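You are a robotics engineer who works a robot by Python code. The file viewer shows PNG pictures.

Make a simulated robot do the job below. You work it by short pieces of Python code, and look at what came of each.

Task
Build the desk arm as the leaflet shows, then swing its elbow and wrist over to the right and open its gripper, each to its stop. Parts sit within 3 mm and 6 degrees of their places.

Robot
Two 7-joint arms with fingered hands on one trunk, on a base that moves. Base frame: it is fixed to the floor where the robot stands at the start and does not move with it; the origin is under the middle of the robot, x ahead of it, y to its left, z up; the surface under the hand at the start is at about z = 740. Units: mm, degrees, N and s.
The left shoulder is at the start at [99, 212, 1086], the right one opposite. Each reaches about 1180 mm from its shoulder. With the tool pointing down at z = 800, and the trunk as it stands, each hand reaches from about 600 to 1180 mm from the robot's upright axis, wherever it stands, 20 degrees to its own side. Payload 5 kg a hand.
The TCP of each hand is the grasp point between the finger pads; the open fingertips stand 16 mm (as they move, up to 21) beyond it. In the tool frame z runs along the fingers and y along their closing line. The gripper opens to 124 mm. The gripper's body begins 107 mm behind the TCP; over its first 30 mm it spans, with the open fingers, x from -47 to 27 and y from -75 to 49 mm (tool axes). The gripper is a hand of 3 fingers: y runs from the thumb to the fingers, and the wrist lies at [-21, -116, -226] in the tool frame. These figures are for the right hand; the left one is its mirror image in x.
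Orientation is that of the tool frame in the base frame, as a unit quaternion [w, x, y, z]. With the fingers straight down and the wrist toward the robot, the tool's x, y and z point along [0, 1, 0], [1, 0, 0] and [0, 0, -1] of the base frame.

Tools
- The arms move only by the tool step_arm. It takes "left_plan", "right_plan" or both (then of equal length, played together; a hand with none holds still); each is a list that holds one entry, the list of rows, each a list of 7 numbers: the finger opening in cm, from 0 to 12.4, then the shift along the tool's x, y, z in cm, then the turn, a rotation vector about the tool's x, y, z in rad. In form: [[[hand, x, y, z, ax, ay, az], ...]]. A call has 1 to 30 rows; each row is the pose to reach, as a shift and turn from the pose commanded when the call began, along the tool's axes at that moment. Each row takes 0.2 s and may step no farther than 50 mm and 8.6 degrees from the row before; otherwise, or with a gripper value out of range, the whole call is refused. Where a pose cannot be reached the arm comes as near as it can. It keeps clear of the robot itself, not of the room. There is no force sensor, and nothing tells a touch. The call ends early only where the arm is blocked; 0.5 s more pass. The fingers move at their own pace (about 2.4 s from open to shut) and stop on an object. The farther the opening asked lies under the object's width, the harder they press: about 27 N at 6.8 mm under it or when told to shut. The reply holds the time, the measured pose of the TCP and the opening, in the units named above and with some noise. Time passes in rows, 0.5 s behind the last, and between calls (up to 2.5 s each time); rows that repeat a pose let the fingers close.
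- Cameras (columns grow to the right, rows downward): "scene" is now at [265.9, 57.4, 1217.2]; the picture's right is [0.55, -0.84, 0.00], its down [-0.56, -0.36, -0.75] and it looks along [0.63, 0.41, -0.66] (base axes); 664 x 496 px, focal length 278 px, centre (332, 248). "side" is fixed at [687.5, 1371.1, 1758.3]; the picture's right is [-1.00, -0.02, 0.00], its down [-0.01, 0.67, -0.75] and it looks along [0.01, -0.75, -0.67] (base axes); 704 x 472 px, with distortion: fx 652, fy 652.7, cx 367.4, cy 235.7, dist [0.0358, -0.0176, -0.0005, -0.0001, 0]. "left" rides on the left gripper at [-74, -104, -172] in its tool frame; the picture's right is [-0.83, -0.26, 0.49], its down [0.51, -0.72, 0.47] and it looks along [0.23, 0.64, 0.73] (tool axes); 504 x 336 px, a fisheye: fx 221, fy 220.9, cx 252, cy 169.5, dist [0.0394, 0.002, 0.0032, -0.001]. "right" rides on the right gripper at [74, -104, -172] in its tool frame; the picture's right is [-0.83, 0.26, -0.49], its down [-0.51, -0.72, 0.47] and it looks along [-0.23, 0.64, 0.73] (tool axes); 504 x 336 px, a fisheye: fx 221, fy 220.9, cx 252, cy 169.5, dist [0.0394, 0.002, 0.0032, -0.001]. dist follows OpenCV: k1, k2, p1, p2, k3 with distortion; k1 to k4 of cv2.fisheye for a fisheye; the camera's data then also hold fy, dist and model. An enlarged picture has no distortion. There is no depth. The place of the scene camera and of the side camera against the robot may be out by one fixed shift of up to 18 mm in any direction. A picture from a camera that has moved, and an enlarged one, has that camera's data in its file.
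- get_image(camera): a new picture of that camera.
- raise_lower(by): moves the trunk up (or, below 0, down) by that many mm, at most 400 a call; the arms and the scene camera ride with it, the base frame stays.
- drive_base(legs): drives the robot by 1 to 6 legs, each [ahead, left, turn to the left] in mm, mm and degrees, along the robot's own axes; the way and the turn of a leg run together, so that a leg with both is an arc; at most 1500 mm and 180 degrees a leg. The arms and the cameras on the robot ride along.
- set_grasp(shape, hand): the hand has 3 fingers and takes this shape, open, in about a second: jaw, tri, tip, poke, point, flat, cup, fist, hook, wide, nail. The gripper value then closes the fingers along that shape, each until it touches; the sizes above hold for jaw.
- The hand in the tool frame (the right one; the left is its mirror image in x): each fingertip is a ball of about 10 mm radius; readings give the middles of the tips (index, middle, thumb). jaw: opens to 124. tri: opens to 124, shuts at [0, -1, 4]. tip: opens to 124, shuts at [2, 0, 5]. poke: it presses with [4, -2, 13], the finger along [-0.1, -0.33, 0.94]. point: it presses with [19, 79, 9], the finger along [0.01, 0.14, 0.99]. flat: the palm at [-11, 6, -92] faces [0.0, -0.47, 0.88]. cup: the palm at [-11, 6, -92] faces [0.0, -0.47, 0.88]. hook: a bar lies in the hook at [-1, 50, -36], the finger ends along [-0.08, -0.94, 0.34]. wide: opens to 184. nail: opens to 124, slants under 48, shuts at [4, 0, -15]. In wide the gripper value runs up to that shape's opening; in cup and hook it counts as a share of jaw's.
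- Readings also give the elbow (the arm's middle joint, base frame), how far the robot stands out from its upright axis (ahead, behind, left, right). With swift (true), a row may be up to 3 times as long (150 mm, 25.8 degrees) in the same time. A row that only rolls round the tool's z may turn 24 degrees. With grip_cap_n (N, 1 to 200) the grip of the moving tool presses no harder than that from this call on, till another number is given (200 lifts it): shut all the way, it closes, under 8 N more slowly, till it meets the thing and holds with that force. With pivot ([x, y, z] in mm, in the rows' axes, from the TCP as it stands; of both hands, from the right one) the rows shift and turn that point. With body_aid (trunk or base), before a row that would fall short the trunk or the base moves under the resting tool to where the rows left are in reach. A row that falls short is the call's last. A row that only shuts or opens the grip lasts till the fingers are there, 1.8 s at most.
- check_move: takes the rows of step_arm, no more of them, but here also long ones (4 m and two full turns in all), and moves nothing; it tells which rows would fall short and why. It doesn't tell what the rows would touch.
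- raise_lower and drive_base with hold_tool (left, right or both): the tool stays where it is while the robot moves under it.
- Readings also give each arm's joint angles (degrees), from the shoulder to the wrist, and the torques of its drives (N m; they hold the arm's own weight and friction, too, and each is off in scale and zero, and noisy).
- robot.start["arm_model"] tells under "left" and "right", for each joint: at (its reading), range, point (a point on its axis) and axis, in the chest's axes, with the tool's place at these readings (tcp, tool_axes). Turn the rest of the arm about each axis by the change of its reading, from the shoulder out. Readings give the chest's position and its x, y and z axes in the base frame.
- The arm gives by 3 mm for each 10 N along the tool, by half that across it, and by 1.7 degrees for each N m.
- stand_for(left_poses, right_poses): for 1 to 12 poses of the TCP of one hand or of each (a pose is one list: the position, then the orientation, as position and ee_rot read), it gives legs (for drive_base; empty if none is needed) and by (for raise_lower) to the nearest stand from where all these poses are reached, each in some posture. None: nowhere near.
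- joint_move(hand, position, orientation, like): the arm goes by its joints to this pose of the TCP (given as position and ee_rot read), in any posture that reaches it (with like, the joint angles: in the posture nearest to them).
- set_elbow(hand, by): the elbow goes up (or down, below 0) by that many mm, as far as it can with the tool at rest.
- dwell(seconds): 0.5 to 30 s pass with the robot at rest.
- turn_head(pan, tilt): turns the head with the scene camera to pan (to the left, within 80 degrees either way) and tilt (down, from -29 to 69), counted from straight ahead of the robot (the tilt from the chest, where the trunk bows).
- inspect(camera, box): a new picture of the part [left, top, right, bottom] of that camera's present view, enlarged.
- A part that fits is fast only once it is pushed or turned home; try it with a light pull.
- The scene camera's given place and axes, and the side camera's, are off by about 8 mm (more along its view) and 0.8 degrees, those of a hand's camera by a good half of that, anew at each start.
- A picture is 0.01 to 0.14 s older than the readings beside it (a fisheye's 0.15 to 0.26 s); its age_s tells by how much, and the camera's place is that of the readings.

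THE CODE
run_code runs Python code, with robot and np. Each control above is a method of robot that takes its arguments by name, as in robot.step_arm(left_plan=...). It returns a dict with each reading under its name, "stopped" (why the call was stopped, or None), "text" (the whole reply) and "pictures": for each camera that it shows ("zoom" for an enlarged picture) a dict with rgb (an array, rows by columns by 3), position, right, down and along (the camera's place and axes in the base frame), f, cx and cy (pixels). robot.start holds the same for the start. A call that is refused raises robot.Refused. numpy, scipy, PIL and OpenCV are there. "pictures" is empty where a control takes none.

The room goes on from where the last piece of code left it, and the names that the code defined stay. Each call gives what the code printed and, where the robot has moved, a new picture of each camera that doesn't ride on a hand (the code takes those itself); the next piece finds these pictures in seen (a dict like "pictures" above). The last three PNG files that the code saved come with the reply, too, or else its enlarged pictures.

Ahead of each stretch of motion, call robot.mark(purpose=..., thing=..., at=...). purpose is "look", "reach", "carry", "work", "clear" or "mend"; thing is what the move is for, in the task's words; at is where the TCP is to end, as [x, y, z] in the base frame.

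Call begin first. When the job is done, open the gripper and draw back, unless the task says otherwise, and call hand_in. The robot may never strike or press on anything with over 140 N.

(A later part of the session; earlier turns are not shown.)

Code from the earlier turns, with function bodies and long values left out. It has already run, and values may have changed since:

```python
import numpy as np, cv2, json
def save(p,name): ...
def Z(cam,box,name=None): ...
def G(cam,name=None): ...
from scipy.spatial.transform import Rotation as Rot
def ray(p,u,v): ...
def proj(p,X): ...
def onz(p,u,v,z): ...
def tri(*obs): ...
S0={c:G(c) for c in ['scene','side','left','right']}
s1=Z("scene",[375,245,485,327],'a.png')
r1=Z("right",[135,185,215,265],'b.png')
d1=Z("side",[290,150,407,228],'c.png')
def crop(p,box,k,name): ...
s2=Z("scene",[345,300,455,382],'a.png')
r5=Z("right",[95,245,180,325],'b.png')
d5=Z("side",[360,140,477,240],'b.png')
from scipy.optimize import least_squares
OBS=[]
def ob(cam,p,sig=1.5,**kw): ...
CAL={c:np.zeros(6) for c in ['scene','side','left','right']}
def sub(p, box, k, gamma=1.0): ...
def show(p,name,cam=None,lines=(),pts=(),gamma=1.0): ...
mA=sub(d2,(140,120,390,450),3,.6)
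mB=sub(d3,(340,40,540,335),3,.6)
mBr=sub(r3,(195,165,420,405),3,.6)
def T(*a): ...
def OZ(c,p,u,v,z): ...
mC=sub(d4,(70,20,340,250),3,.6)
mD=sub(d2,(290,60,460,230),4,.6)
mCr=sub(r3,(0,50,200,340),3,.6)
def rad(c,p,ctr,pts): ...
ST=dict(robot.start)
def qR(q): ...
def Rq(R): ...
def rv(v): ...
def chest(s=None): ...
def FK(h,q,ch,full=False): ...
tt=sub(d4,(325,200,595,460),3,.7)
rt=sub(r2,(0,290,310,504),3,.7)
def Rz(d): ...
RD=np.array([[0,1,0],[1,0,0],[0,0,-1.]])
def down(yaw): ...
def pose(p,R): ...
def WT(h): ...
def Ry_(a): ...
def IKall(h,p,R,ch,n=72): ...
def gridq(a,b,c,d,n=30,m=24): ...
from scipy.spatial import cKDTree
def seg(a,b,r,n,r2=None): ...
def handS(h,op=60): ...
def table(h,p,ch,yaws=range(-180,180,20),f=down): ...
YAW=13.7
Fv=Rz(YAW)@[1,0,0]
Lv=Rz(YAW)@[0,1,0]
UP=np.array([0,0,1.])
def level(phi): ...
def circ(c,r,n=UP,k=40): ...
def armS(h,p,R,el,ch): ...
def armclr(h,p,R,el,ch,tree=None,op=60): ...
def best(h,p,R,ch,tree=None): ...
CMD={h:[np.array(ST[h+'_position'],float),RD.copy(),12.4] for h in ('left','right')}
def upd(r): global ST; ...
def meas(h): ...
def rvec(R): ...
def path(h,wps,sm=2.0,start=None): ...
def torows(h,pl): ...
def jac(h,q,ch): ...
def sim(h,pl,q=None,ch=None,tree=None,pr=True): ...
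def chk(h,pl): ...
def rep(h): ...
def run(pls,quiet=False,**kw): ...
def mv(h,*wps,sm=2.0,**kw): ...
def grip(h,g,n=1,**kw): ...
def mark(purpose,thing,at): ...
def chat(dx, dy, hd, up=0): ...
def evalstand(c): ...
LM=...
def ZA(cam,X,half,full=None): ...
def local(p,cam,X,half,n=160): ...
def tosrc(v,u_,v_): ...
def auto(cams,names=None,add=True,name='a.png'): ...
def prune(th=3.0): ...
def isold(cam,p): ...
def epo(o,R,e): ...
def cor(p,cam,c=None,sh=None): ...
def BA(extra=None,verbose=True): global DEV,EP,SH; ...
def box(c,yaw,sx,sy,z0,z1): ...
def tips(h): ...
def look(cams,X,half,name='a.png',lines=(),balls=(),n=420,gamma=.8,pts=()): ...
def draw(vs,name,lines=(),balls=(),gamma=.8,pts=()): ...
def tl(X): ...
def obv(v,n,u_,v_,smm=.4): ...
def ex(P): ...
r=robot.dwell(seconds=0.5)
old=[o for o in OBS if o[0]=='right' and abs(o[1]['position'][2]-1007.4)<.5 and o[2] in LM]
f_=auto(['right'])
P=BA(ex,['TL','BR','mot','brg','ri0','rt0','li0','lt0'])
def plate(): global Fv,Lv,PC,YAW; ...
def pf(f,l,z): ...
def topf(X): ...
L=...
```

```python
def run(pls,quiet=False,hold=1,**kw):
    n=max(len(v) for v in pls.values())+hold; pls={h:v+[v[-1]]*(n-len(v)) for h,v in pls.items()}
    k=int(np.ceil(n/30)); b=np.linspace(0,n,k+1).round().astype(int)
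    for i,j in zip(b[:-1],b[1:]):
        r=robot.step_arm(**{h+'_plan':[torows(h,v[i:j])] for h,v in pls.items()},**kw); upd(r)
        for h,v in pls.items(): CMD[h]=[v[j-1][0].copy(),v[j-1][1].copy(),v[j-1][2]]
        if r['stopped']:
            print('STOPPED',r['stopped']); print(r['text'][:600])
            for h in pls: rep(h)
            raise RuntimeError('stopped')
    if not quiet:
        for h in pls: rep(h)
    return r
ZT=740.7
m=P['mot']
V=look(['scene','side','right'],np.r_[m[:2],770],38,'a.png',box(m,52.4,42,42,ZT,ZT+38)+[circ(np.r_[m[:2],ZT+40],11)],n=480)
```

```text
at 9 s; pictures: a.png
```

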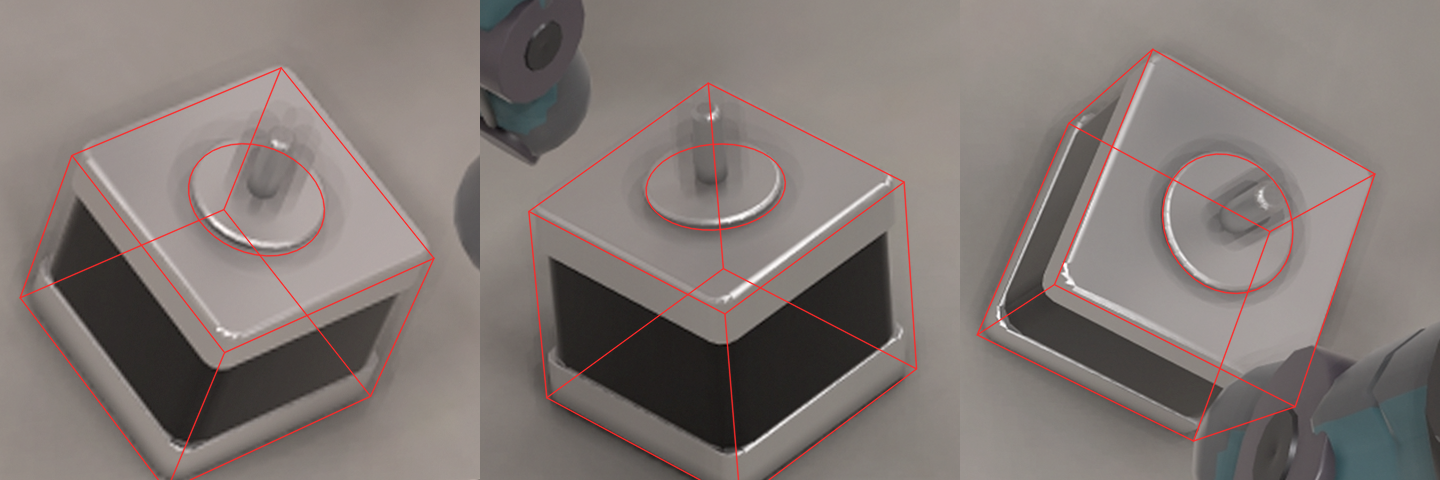

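```python
MS=[]; MIR=np.diag([-1,1,1.])
def camR(g):
    R=np.stack([g['right'],g['down'],g['along']],1); u_,_,vt=np.linalg.svd(R); return u_@vt
def msample(h,g,s=None):
    s=s or ST; p=np.array(s[h+'_position']); R=qR(s[h+'_ee_rot']); Rm=R.T@camR(g); o=R.T@(g['position']-p)
    if h=='left': Rm=MIR@Rm@MIR; o=MIR@o
    MS.append((o,Rm))
for h in ('left','right'): msample(h,S0[h],robot.start); msample(h,G(h))
def true(h,add=False):
    g=G(h)
    if add: msample(h,g)
    o=np.mean([m[0] for m in MS],0); Rm=Rot.from_matrix([m[1] for m in MS]).mean().as_matrix()
    if h=='left': Rm=MIR@Rm@MIR; o=MIR@o
    R=camR(g)@Rm.T; return g['position']-R@o,R
print([m[0] for m in MS],[np.degrees(rvec(m[1]@MS[0][1].T)) for m in MS])
def rep(h):
    p,R=true(h,True); print(h,'t',ST['clock'],'pos',p,'err',p-CMD[h][0],'rot',np.degrees(rvec(R@CMD[h][1].T)).round(1),'w',ST[h+'_gripper_width'],'\n  q',np.round(ST[h+'_joint angles']),'el',np.round(ST[h+'_elbow']),'tips',ST[h+'_fingertips'],'\n  tq',ST[h+'_joint torques'])
def sync(h):
    p,R=true(h); CMD[h][0]=p; CMD[h][1]=R
def tips(h):
    p,R=true(h); return np.array(ST[h+'_fingertips'])@R.T+p
print(true('right')[0]-CMD['right'][0]); sync('right')
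Rm=down(52.4); pg=np.r_[P['mot'][:2]+[0,-.2],771]+Rm@[3,0,0]
mark('reach','motor',pg)
mv('right',(pg,Rm,6.2,14),hold=0)
grip('right',0,hold=1)
```

```text
[array([  72.9, -104.6, -171.8]), array([  72.74, -103.94, -171.65]), array([  72.5, -104.4, -172.1]), array([  74.13, -104.98, -172.39])] [array([0., 0., 0.]), array([-0.03, -0.06, -0.04]), array([-0.05, -0.17,  0.04]), array([-0.07, -0.14,  0.02])]
[-1.13  1.27  0.73]
right t 10.5 pos [847.27 137.04 772.44] err [ 0.83 -1.58  1.44] rot [ 0.   0.1 -0.3] w 61.4 
  q [ 87.  29. -87.  88.  60. -42.  11.] el [ 551. -324. 1093.] tips [[8.0, 40.6, 5.2], [-15.2, 41.2, 5.1], [0.5, -42.2, 2.5]] 
  tq [39.88, 1.25, 20.27, 6.56, -0.25, 1.25, 0.07]
right t 12.4 pos [847.78 137.25 772.32] err [ 1.33 -1.36  1.32] rot [ 0.1  0.  -0.3] w 33.8 
  q [ 87.  29. -87.  88.  60. -42.  11.] el [ 551. -324. 1093.] tips [[8.2, 26.3, 5.3], [-15.8, 26.9, 5.4], [-0.6, -29.1, 3.6]] 
  tq [40.94, 1.5, 19.66, 7.65, -0.14, 1.27, 0.22]
at 12 s; pictures: scene, side
```

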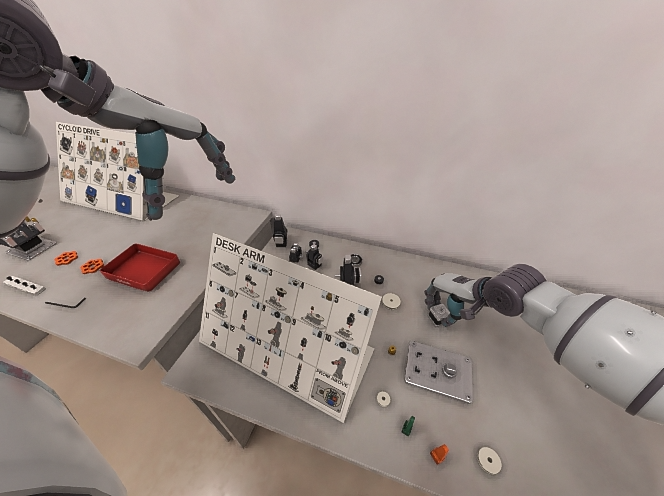

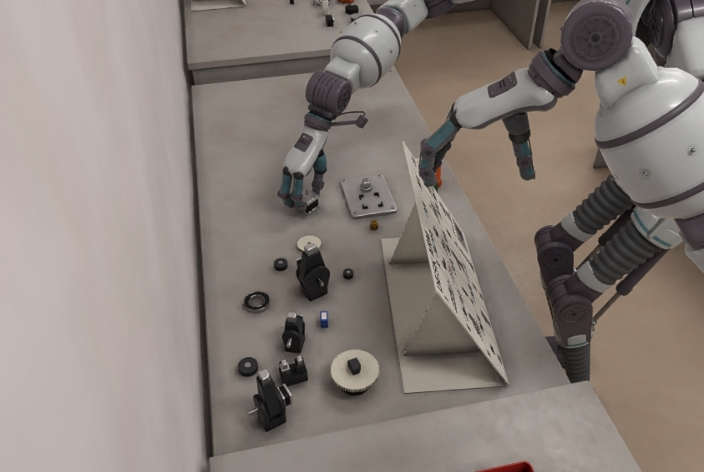

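```python
print(meas('right')[0]-CMD['right'][0])
m=P['mot']
V=look(['scene','side','right'],np.r_[m[:2],770],50,'a.png',box(m,52.4,42,42,ZT,ZT+38)+[circ(np.r_[m[:2],ZT+40],11)],tips('right'),n=520)
```

```text
[ 2.66 -1.81  0.7 ]
at 12 s; pictures: a.png
```

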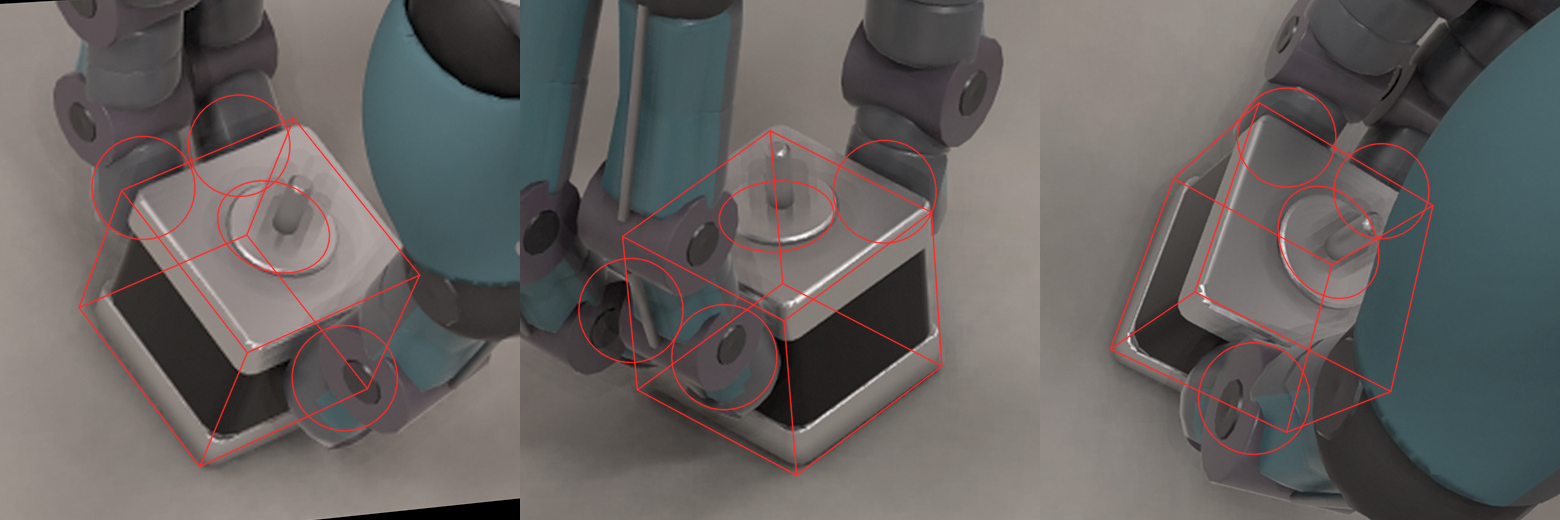

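```python
CMD['right'][0]+=np.array([1.13,-1.27,-0.73])+[.1,0,0]; CMD['right'][1]=Rz(-.25)@CMD['right'][1]
p0=CMD['right'][0].copy(); Rs=down(YAW)
ph=pf(0,31.3,p0[2]+24)+Rs@[3,1,0]
pl=path('right',[(p0+[0,0,34],None,0,14),(ph+[0,0,10],Rs,0,28),(ph,Rs,0,8)]); sim('right',pl)
mark('carry','motor',ph)
run({'right':pl})
mc=pf(0,31.3,0)
V=look(['scene','side','right'],mc+[0,0,780],55,'a.png',box(mc,YAW,42,42,ZT+24,ZT+62)+[circ(mc+[0,0,ZT+64],11)]+box(mc,YAW,43.5,43.5,757,757)[:1],n=520)
```

```text
right 12 rows; end q [ 75.  34. -83. 117.  21. -78.  71.] elbow [ 490. -358. 1029.] maxerr 0.1 margin 27 hand 51 arm 120
right t 15.1 pos [694.49 122.05 793.57] err [-0.67 -1.06 -0.7 ] rot [-0.   0.3  0.5] w 33.1 
  q [ 74.  34. -82. 117.  21. -77.  70.] el [ 490. -359. 1029.] tips [[8.2, 26.3, 5.3], [-15.8, 26.9, 5.4], [-0.6, -29.1, 3.6]] 
  tq [31.96, 3.25, 17.44, 10.59, -1.57, 0.67, 0.22]
at 15 s; pictures: scene, side, a.png
```

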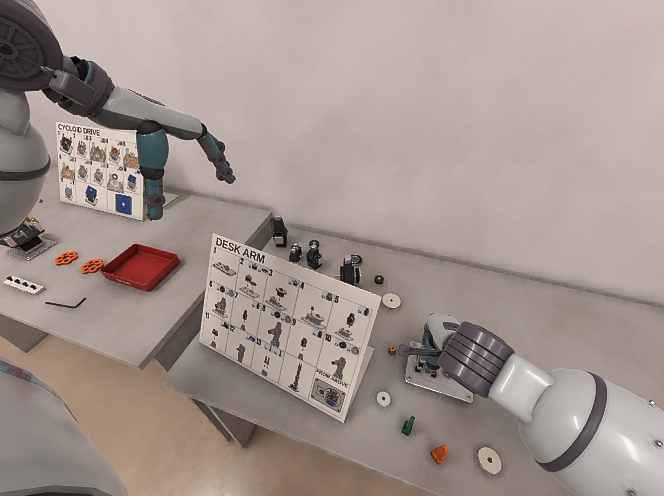

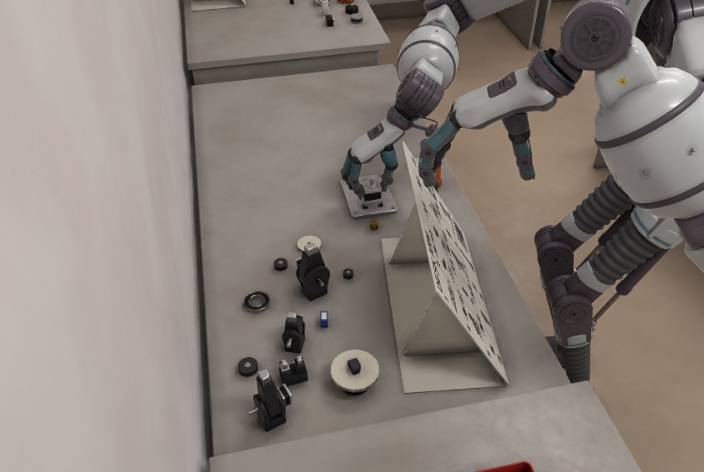

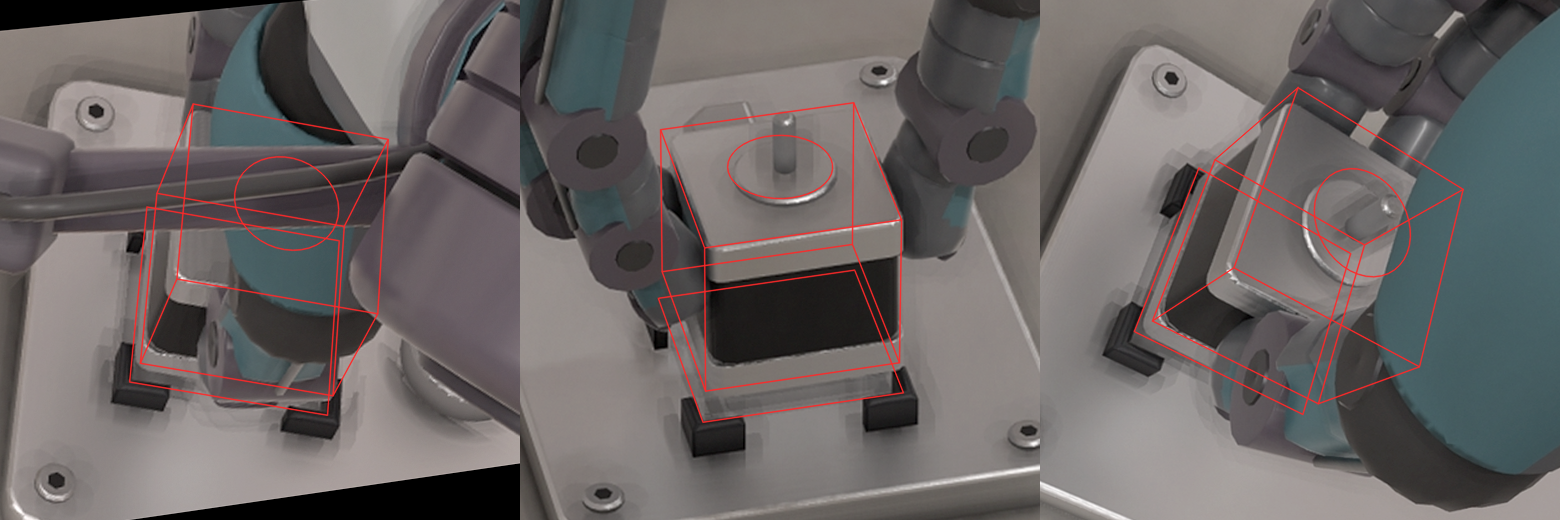

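```python
PSIG=[.7]*3+[.12]*3
DEVS={}
_cor0=cor
def pkey(cam,p): return (cam,)+tuple(np.round(p['position'],2))
def cor(p,cam,c=None,sh=None):
    if c is None: c=CAL[cam]+DEVS.get(pkey(cam,p),0)
    return _cor0(p,cam,c,sh)
def resect(cams=('scene','right'),names=None,name='lm.png',pr=True):
    f=auto(cams,names,add=False,name=name); good=[]
    for cam in cams:
        os_=[o for o in f if o[0]==cam]
        if not os_: print(cam,'no landmarks'); continue
        def res(d,os_):
            r=[]
            for o in os_:
                r+=list((proj(_cor0(o[1],cam,CAL[cam]+d),P[o[2]])-[o[3],o[4]])/o[5])
            return np.r_[r,d/PSIG]
        for it in range(3):
            s=least_squares(res,np.zeros(6),args=(os_,),loss='cauchy',f_scale=2)
            e=np.linalg.norm(s.fun[:-6].reshape(-1,2),axis=1)
            if e.max()<4 or len(os_)==1: break
            os_=[o for o,x in zip(os_,e) if x<max(4,e.max()*.8)]
        if e.max()<4:
            DEVS[pkey(cam,os_[0][1])]=s.x; good+=os_
        if pr: print(cam,'dev',s.x,{o[2]:round(x,1) for o,x in zip(os_,e.tolist())})
    return good
def tf(L,c,R): return [np.array(l)@R.T+c for l in L]
def fit(cons,c0,R0_,sp=20,sr=8,pr=True):
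    """cons: (view, model point or (a,b) edge, u, v)"""
    def res(x):
        c=c0+x[:3]; R=rv(np.radians(x[3:]))@R0_; r=[]
        for v,m,u_,v_ in cons:
            o,d=ray(v,u_,v_); m=np.array(m,float)
            if m.ndim==1: e=R@m+c-o; r+=list(e-(e@d)*d)
            else:
                a,b=m@R.T+c; n=np.cross(b-a,d); r.append((a-o)@n/np.linalg.norm(n))
        return np.r_[np.array(r)/.3,x[:3]/sp,x[3:]/sr]
    s=least_squares(res,np.zeros(6)); c=c0+s.x[:3]; R=rv(np.radians(s.x[3:]))@R0_
    if pr: print('fit',c,'plate',topf(c),'rot(f,l,z)',Rz(-YAW)@s.x[3:],'sd',np.sqrt(np.diag(np.linalg.inv(s.jac.T@s.jac))),'max res',(np.abs(s.fun[:-6]).max()*.3).round(2))
    return c,R
g_=resect(); OBS+=g_
V=look(['side','right'],mc+[0,0,785],42,'a.png',box(mc,YAW,43.5,43.5,757,757)[:1],n=700)
```

```text
scene dev [-0.02  0.05 -0.75  0.   -0.01  0.05] {'TL': 0.4, 'BL': 0.4, 'BR': 0.2, 'discA': 0.2, 'discB': 0.3, 'disc3': 0.2, 'cap1': 0.6, 'cap2': 0.1, 'pin': 0.5}
right dev [ 1.23 -1.78  0.1   0.11  0.04  0.16] {'TL': 0.3, 'BL': 0.1, 'BR': 0.4, 'discA': 0.1, 'disc3': 0.4, 'cap2': 0.5, 'cap3': 0.7, 'pin': 0.5}
at 15 s; pictures: lm.png, a.png
```

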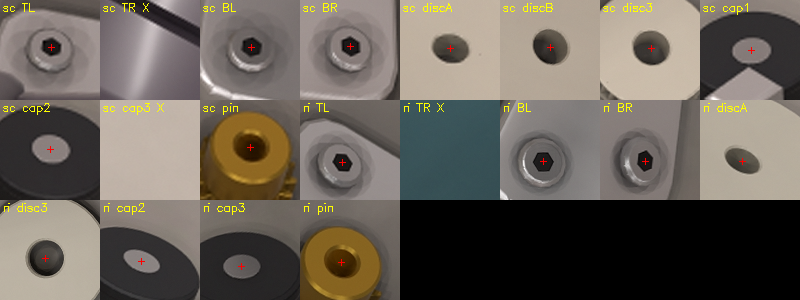

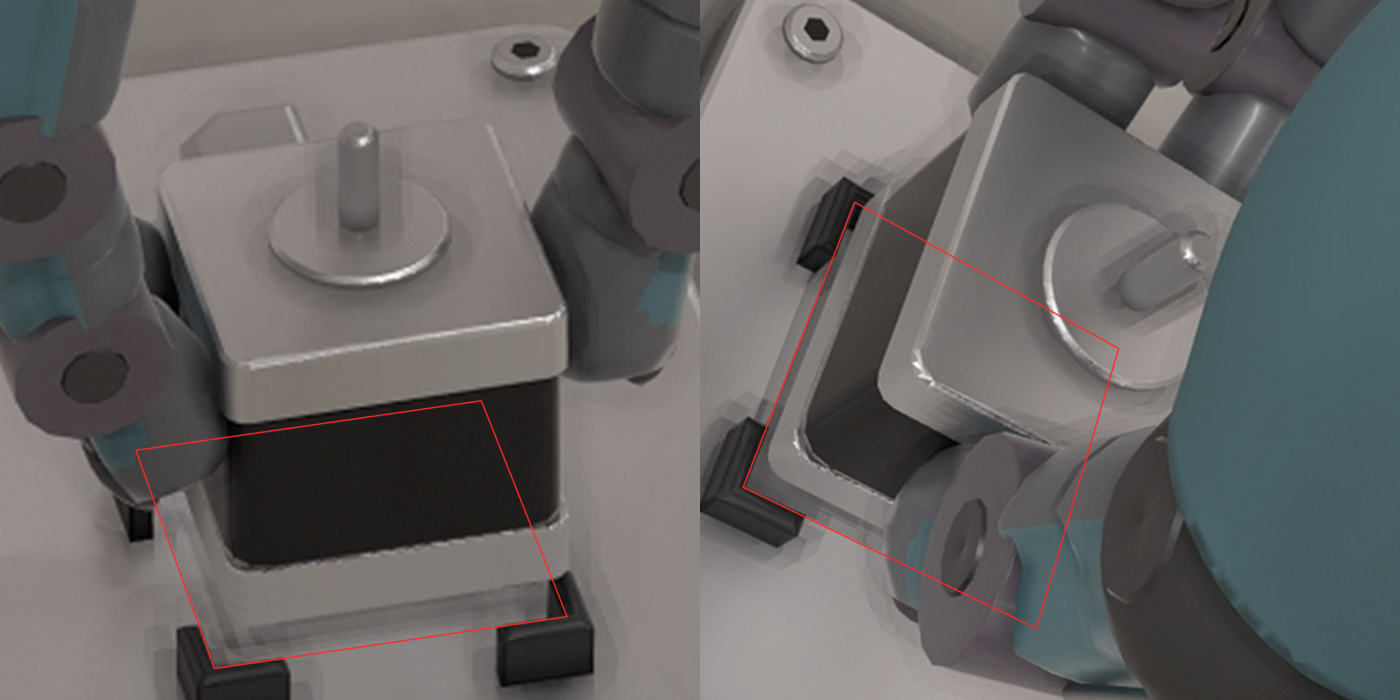

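```python
def E(x=None,y=None,z=None):
    a=[x,y,z]; return [[-10 if k is None else k for k in a],[10 if k is None else k for k in a]]
vs,vr=V['side'],V['right']
cons=[(vs,E(y=21,z=0),250,620),(vs,E(y=21,z=0),500,585),(vs,E(y=21,z=38),260,361),(vs,E(y=21,z=38),540,321),(vs,[0,0,55],358,130),(vs,[0,0,40],360,228),
(vr,E(y=21,z=0),75,435),(vr,E(y=21,z=0),145,255),(vr,E(x=-21,z=0),100,490),(vr,E(x=-21,z=0),170,523),(vr,E(x=21,z=38),360,95),(vr,E(x=21,z=38),510,185),(vr,[0,0,55],505,255),(vr,E(y=21,z=38),225,320),(vr,E(y=21,z=38),295,120)]
c,R=fit(cons,mc+[0,0,764],Rz(YAW))
draw([vs,vr],'a.png',tf(box([0,0],0,42,42,0,38)+[circ([0,0,40],11),circ([0,0,55],2.5)],c,R))
```

```text
fit [694.06 121.19 763.99] plate [ -0.53  32.71 763.99] rot(f,l,z) [ 0.73 -0.21  0.27] sd [0.31 0.23 0.22 0.35 0.41 0.59] max res 0.45
at 15 s; pictures: a.png
```

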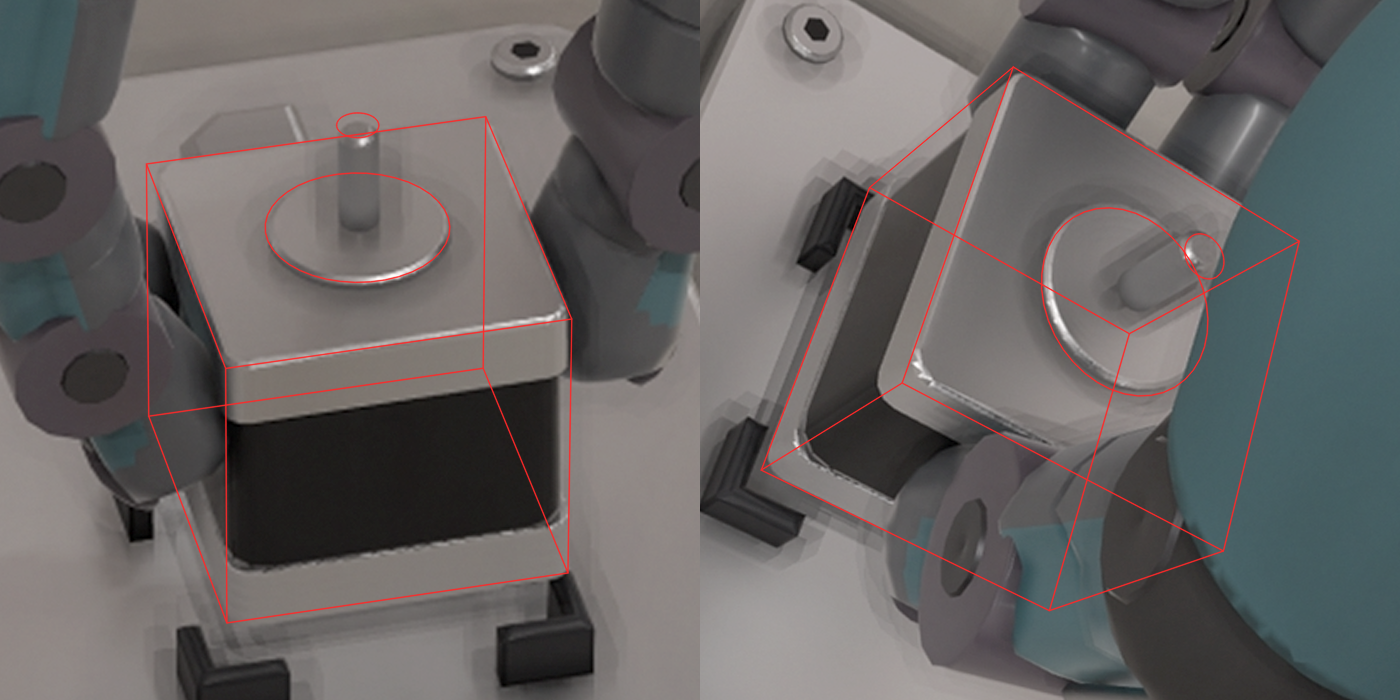

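```python
def target(h,c,R,ct,Rt):
    D=Rt@R.T; return ct+D@(CMD[h][0]-c),D@CMD[h][1]
def tq(h): return np.array(ST[h+'_joint torques'])
def force(h,t0):
    p,R,pts,axs=FK(h,ST[h+'_joint angles'],chest(),True); J=np.cross(axs,(p-pts)/1000)
    w=np.array([1/.6,1/.5,1/.5,1/.4,1/.15,1/.15,1/.1])
    F=np.linalg.lstsq(J*w[:,None],(tq(h)-t0)*w,rcond=None)[0]
    return Rz(-YAW)@F     # force the hand puts on the world, plate axes
def err(h):
    p=(true(h)[0]+meas(h)[0])/2; return Rz(-YAW)@(p-CMD[h][0])
def rep(h):
    p,R=true(h,True); print(h,'t',ST['clock'],'cmd',CMD[h][0],'err(f,l,z)',err(h),'rot',(Rz(-YAW)@np.degrees(rvec(R@CMD[h][1].T))).round(1),'w',ST[h+'_gripper_width'],'\n  q',np.round(ST[h+'_joint angles']),'el',np.round(ST[h+'_elbow']),'tips',ST[h+'_fingertips'])
t0=tq('right'); print(err('right'))
Rt=Rz(YAW)@rv(np.radians([.3,-.1,.1]))
p1,R1=target('right',c,R,pf(0,31.35,761),Rt)
mark('carry','motor',p1-[0,0,11])
mv('right',(p1,R1,0,2),(p1-[0,0,11.5],R1,0,3),sm=1.5)
print(force('right',t0))
V=look(['side','right'],mc+[0,0,770],42,'a.png',box(mc,YAW,42,42,750.3,788.3),n=600)
```

```text
[-0.12 -0.62 -0.73]
right t 16.8 cmd [696.01 122.14 779.76] err(f,l,z) [ 0.36 -0.74  1.78] rot [ 0.1 -0.2  0.3] w 33.8 
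  q [ 73.  33. -82. 116.  20. -77.  70.] el [ 485. -355. 1023.] tips [[7.4, 25.5, 4.7], [-15.4, 25.9, 4.8], [-0.6, -29.1, 3.6]]
[-0.94 -2.49 -1.02]
at 17 s; pictures: scene, side, a.png
```

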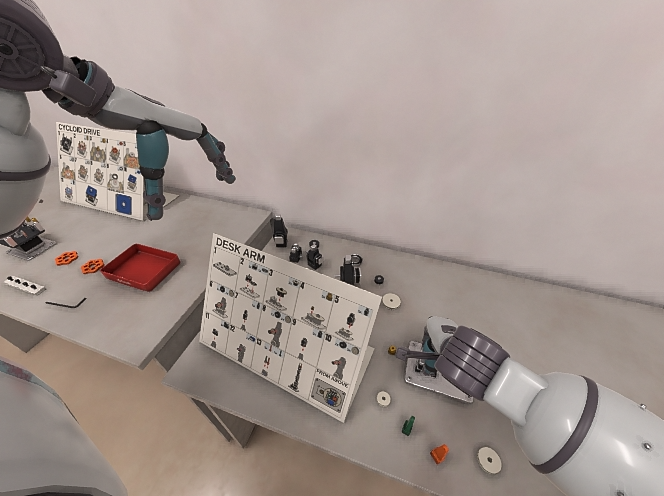

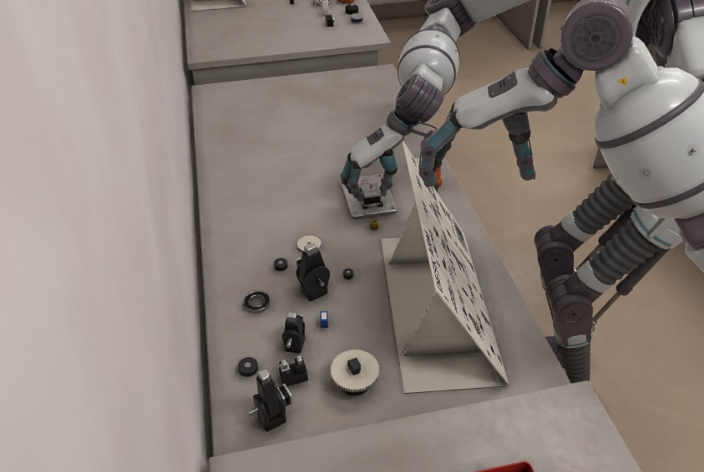

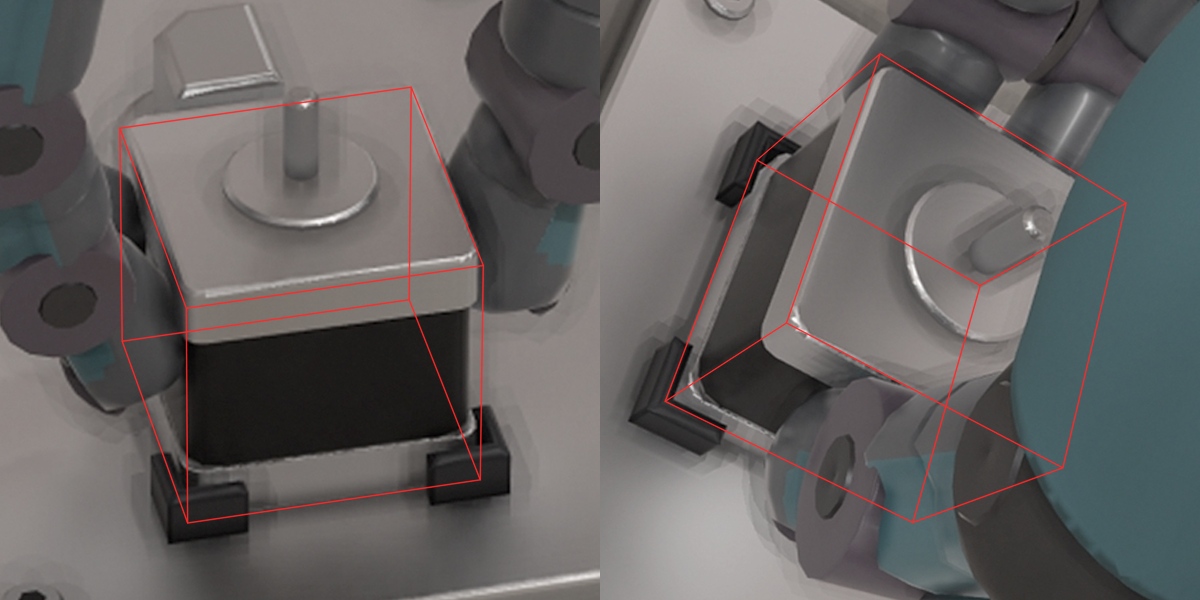

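```python
pz=CMD['right'][0].copy()
mark('work','motor',pz-[0,0,7])
mv('right',(pz-[0,0,7],None,0,2.5),sm=1); print(force('right',t0))
Va=look(['side'],mc+[0,0,770],42,'a.png',box(mc,YAW,42,42,750.3,788.3),n=500)
mv('right',(pz+[0,0,4],None,0,4),sm=1); print(force('right',t0))
Vb=look(['side'],mc+[0,0,770],42,'a.png',box(mc,YAW,42,42,750.3,788.3),n=500)
draw([Va['side'],Vb['side']],'a.png',box(mc,YAW,42,42,750.3,788.3))
```

```text
right t 17.9 cmd [696.01 122.14 772.76] err(f,l,z) [ 1.15 -0.66  7.41] rot [ 0.1 -0.3  0.2] w 33.9 
  q [ 73.  33. -82. 116.  19. -76.  70.] el [ 485. -354. 1022.] tips [[7.4, 25.5, 4.7], [-15.9, 26.0, 4.1], [-0.6, -29.1, 3.6]]
[ -1.75   0.22 -14.98]
right t 19.1 cmd [696.01 122.14 783.76] err(f,l,z) [ 0.97 -0.46  0.25] rot [ 0.  -0.   0.2] w 34.1 
  q [ 74.  33. -83. 116.  20. -77.  70.] el [ 489. -354. 1026.] tips [[7.4, 25.5, 4.7], [-15.2, 26.0, 4.8], [-0.6, -29.1, 3.6]]
[-0.05 -1.01  1.61]
at 19 s; pictures: scene, side, a.png
```

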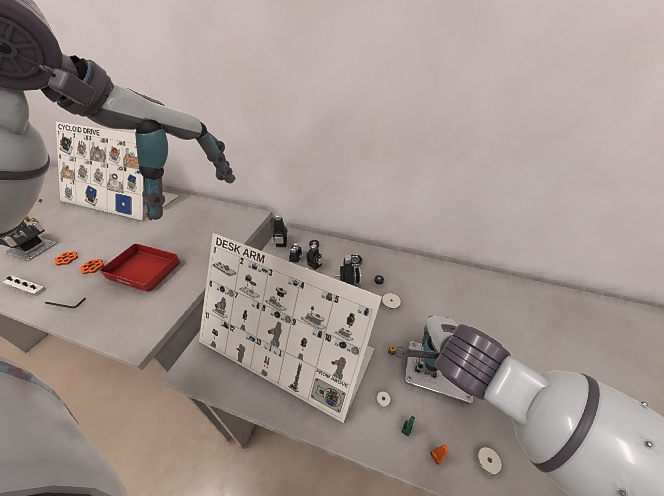

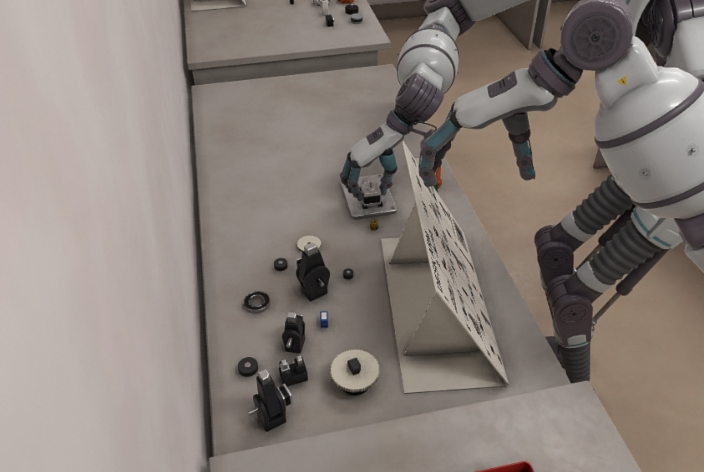

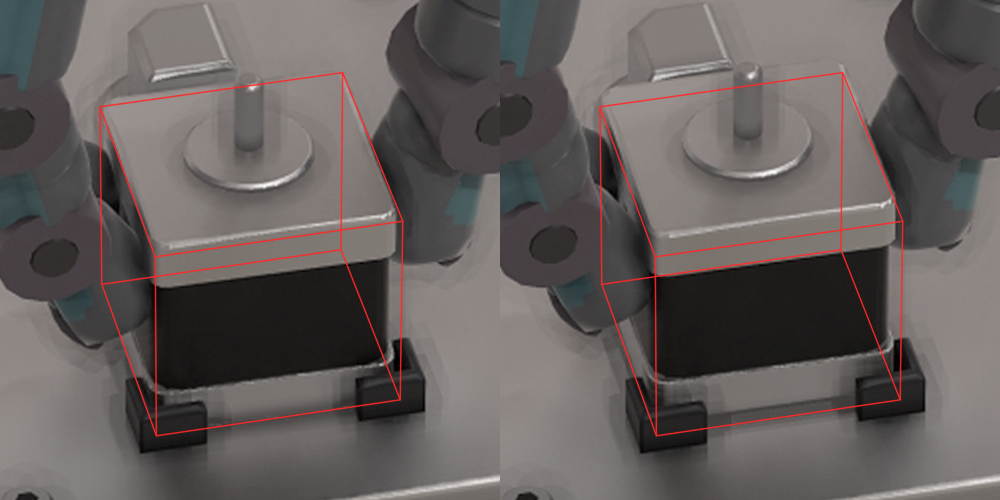

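```python
mark('work','motor',pz-[0,0,14])
mv('right',(pz+[0,0,11],None,0,5),(pz+[0,0,11],None,0,5),(pz-[0,0,14],None,0,4),sm=1,hold=2); print(force('right',t0))
Va=look(['side'],mc+[0,0,770],42,'a.png',n=500)
mv('right',(pz+[0,0,3],None,0,5),sm=1); print(force('right',t0))
Vb=look(['side'],mc+[0,0,770],42,'a.png',n=500)
draw([Va['side'],Vb['side']],'a.png',box(mc,YAW,42,42,750.3,788.3))
```

```text
right t 21.3 cmd [696.01 122.14 765.76] err(f,l,z) [ 1.11  0.75 13.52] rot [ 0.1 -0.5  0.3] w 35.1 
  q [ 73.  33. -82. 116.  19. -76.  70.] el [ 486. -355. 1019.] tips [[8.0, 25.0, 4.1], [-15.1, 25.5, 4.1], [-0.5, -30.0, 3.2]]
[  0.     1.65 -24.84]
right t 22.7 cmd [696.01 122.14 782.76] err(f,l,z) [ 0.83 -0.61 -1.19] rot [-0.  -0.   0.2] w 34.4 
  q [ 74.  33. -83. 116.  20. -77.  70.] el [ 486. -356. 1024.] tips [[7.7, 25.9, 6.1], [-15.1, 25.5, 4.1], [-0.5, -30.0, 3.2]]
[-0.9  -0.74  2.32]
at 23 s; pictures: scene, side, a.png
```

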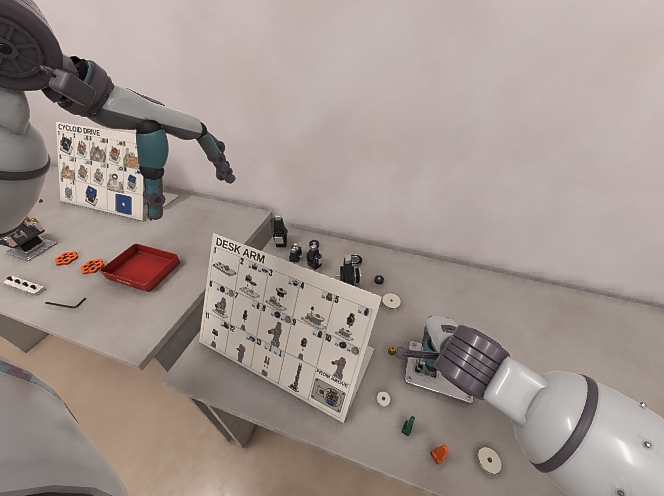

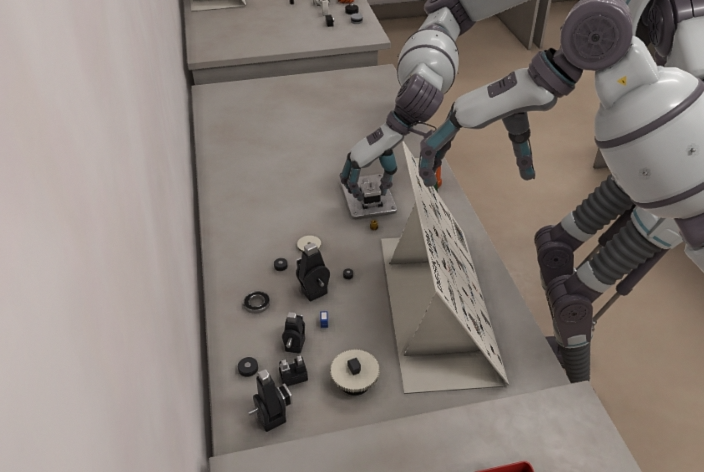

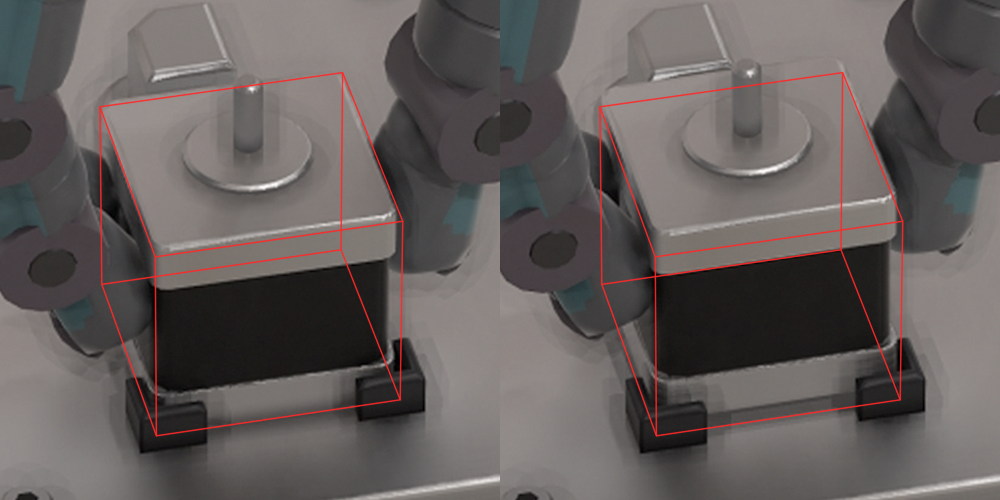

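```python
mark('clear','motor',pz-[0,0,2])
mv('right',(pz-[0,0,2],None,0,3),sm=1,hold=0)
grip('right',5.8,hold=0)
LF=np.array([[439,647,740.7],[483,227.5,740.7],[626.5,243,1004],[588,660,1004],[628,662,740.7],[670,245,740.7]])
print(P['lftr'],P['lftl'],P['lfbase'])
LPTS=np.vstack([gridq(LF[0],LF[1],LF[2],LF[3],60,45),gridq(LF[4]+[5,-60,0],LF[5]+[-8,70,0],LF[2]+[-40,70,-60],LF[3]+[-30,-60,-60])]); LT=cKDTree(LPTS)
p0=CMD['right'][0]
for y in (30,45,60,75):
    Rb=down(y); pb=np.r_[P['brg'][:2],756]+Rb@[3.5,0,0]
    pl=path('right',[(p0+[0,0,50],None,5.8,15),([870,250,860],Rb,7.5,35),(pb+[0,0,60],Rb,7.5,35),(pb,Rb,7.5,15)]); print(y,end=' '); sim('right',pl)
V=look(['scene','side','right'],mc+[0,0,770],42,'a.png',box(mc,YAW,42,42,750.3,788.3),n=400)
```

```text
right t 23.4 cmd [696.01 122.14 777.76] err(f,l,z) [1.95 0.1  1.69] rot [ 0.1 -0.2  0.2] w 34.4 
  q [ 74.  33. -83. 116.  20. -76.  70.] el [ 486. -353. 1025.] tips [[7.7, 25.9, 6.1], [-15.1, 25.5, 4.1], [-0.5, -30.0, 3.2]]
right t 24.9 cmd [696.01 122.14 777.76] err(f,l,z) [ 0.32 -1.34  1.  ] rot [ 0.  -0.   0.2] w 57.3 
  q [ 73.  33. -83. 116.  19. -76.  70.] el [ 483. -357. 1020.] tips [[7.8, 39.1, 5.2], [-14.8, 38.9, 4.4], [-0.2, -39.5, 3.5]]
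[ 627.43  242.93 1004.74] [ 587.33  660.51 1005.12] [670.78 246.86 742.22]
30 right 22 rows; end q [ 85. -16. -82.  38.  41. -46.  35.] elbow [ 561.   42. 1083.] maxerr 0.3 margin 7 hand 16 arm 8
45 right 22 rows; end q [ 87. -15. -82.  35.  57. -41.  10.] elbow [ 567.   38. 1090.] maxerr 0.3 margin 8 hand 27 arm 26
60 right 22 rows; end q [ 88. -18. -80.  26.  77. -41. -22.] elbow [ 563.   59. 1102.] maxerr 0.3 margin 5 hand 40 arm 36
75 right 24 rows; end q [ 91. -23. -90.  13. 106. -45. -53.] elbow [ 555.   96. 1125.] maxerr 7.8 margin 0 hand 47 arm 38
at 25 s; pictures: scene, side, a.png
```

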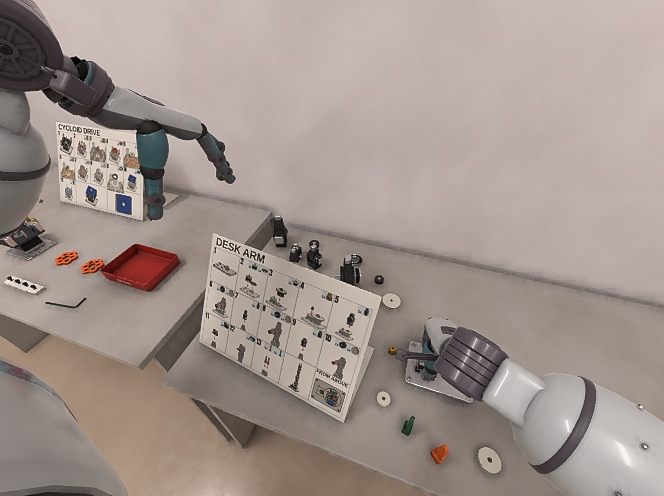

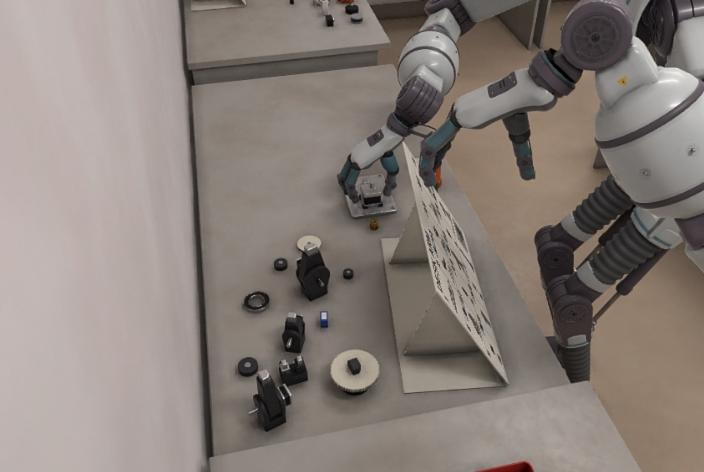

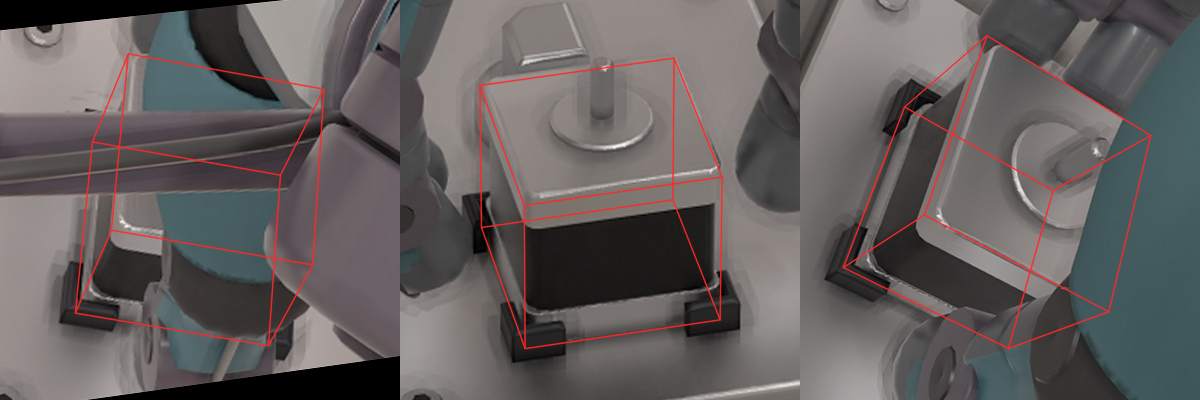

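```python
P=BA(ex,['TL','brg']); plate(); DEVS.update(DEV)
def Tm(*a): return T(*a)[0]
print('sh',Tm(('side',mB,233,150),('right',mBr,207,40)),Tm(('side',mB,360,100),('right',mBr,185,135)),Tm(('side',mB,178,97),('right',mBr,328,63)),Tm(('side',mB,427,622),('right',mBr,52,377)))
print('tt',Tm(('side',tt,290,235),('right',rt,287,458)),Tm(('side',tt,425,183),('right',rt,262,482)),Tm(('side',tt,373,378),('right',rt,178,432)),Tm(('side',tt,293,310),('right',rt,315,487)))
print('palm',Tm(('side',mD,450,108),('right',rt,583,412)),Tm(('side',mD,162,186),('right',rt,627,382)))
print('elbow',Tm(('side',mA,283,130),('right',rt,342,52)),'wrist',Tm(('side',mC,215,88),('right',mCr,183,78)))
print('servo',np.mean([Tm(('side',mC,*a),('right',mCr,*b)) for a,b in [((660,50),(435,698)),((738,47),(391,728)),((742,151),(273,679)),((665,156),(323,647))]],0))
print('green',Tm(('scene',s2,302,125),('right',r5,290,233),('side',d5,430,187)),'orange',Tm(('scene',s2,526,286),('right',r5,416,325),('side',d5,449,110)))
def cyl(c,r,z0,z1):
    o=[]
    for z in np.linspace(z0,z1,max(2,int((z1-z0)/6)+1)): o.append(circ([c[0],c[1],z],r,k=max(8,int(r))))
    for rr in np.arange(0.1,r,6): o.append(circ([c[0],c[1],z1],rr,k=max(4,int(rr))))
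    return np.vstack(o)
def modl(c,h): return np.vstack([cyl(c,48,ZT,ZT+h*.55),cyl(c,30,ZT+h*.55,ZT+h*.7),cyl(c,20,ZT+h*.7,ZT+h)])
OB={'leaf':LPTS,'sh':modl([810,419],132),'elb':modl([862,720],132),'wr':modl([838,554],88),'palm':cyl([832,631],28,ZT,ZT+50),'tt':np.vstack([cyl([719,641],46,ZT,ZT+42),cyl([719,641],14,ZT,ZT+56)]),
 'green':cyl([542,109],14,ZT,ZT+71),'orange':cyl([528,44],14,ZT,ZT+71),'motor':np.vstack([cyl(pf(0,31.3,0),28,750,788),cyl(pf(0,31.3,0),3,788,805)]),'servo':cyl([784,499],15,ZT,ZT+22)}
wall=np.array([[955,790,0],[1250,-460,0.]]); OB['wall']=gridq(wall[0]+[0,0,740],wall[1]+[0,0,740],wall[1]+[0,0,1500],wall[0]+[0,0,1500],80,50)
def tree(*skip): return cKDTree(np.vstack([v for k,v in OB.items() if k not in skip]))
print([OZ('side',S0['side'],*a,ZT) for a in [(193,86),(212,456)]])
sync('left'); CMD['left'][0]=np.array([531.4,573.9,1170.6]); CMD['left'][1]=RD.copy()
for y in (-30,0,20,40,70,100):
    Rb=down(y); pb=np.r_[P['brg'][:2],756]+Rb@[-3.5,0,0]
    pl=path('left',[([880,460,1080],Rb,7.5,40),(pb+[0,0,150],Rb,7.5,40),(pb,Rb,7.5,25)],sm=4); print(y,end=' '); o=sim('left',pl,tree=tree())
```

```text
scene [-0.51 -0.63  3.37 -0.32  0.7   0.31] [3.24 3.36 4.   0.12 0.12 0.09]
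side [ 1.98  0.58 10.4   0.14  0.03  0.17] [3.64 3.66 4.13 0.14 0.14 0.15]
left [-3.26  0.91 -5.79 -0.18 -0.09  0.04] [1.01 1.19 1.15 0.16 0.14 0.13]
right [-2.08  0.8   0.92  0.06 -0.13 -0.2 ] [0.71 0.79 0.69 0.1  0.11 0.12]
shift [-1.96 -1.25 -9.06] epoch [-1.16  0.72 -0.27 -0.04] cost 28.0
TL [731.28 164.4  752.25] [0.49 0.78 0.85]
brg [927.22 448.29 750.21] [1.05 1.17 1.45]
rms 0.45 [] pose dev [0.91 1.06 0.62 0.11 0.07 0.12]
plate [702.4   89.29 752.22] 13.840762039472537 13.830443478191757 132.01540838531085 92.04059770620898
sh [815.04 424.99 871.47] [797.25 413.37 870.65] [824.14 413.08 870.9 ] [788.9  444.96 794.2 ]
tt [731.38 634.83 795.77] [716.71 626.94 796.41] [720.79 655.84 796.03] [731.52 635.31 781.91]
palm [818.84 626.56 790.73] [845.49 635.86 790.49]
elbow [863.08 719.53 868.37] wrist [838.04 554.54 826.9 ]
servo [784.34 498.43 761.74]
green [542.58 109.25 810.5 ] orange [528.53  43.27 811.02]
[array([1252.99, -458.97,  740.7 ]), array([953.28, 791.13, 740.7 ])]
-30 left 24 rows; end q [-64. 137.  40.  75. 136. -10. -33.] elbow [ 523.  614. 1281.] maxerr 0.3 margin 2 hand 24 arm 65
0 left 24 rows; end q [-62. 137.  40.  83.  45. -23.  83.] elbow [ 527.  610. 1289.] maxerr 0.2 margin 4 hand 7 arm 53
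20 left 24 rows; end q [-60. 142.  36.  84.  45. -35. 106.] elbow [ 551.  577. 1306.] maxerr 0.3 margin 5 hand 7 arm 57
40 left 24 rows; end q [-62. 145.  39.  83.  53. -49. 116.] elbow [ 564.  558. 1295.] maxerr 0.3 margin 2 hand 16 arm 58
70 left 24 rows; end q [-66. 149.  45.  75.  67. -67. 129.] elbow [ 584.  523. 1269.] maxerr 0.3 margin -2 hand 40 arm 81
100 left 28 rows; end q [-69. 155.  48.  61.  84. -79. 142.] elbow [ 603.  477. 1244.] maxerr 0.3 margin -8 hand 11 arm 78
at 25 s; pictures: none, as the robot has not moved
```

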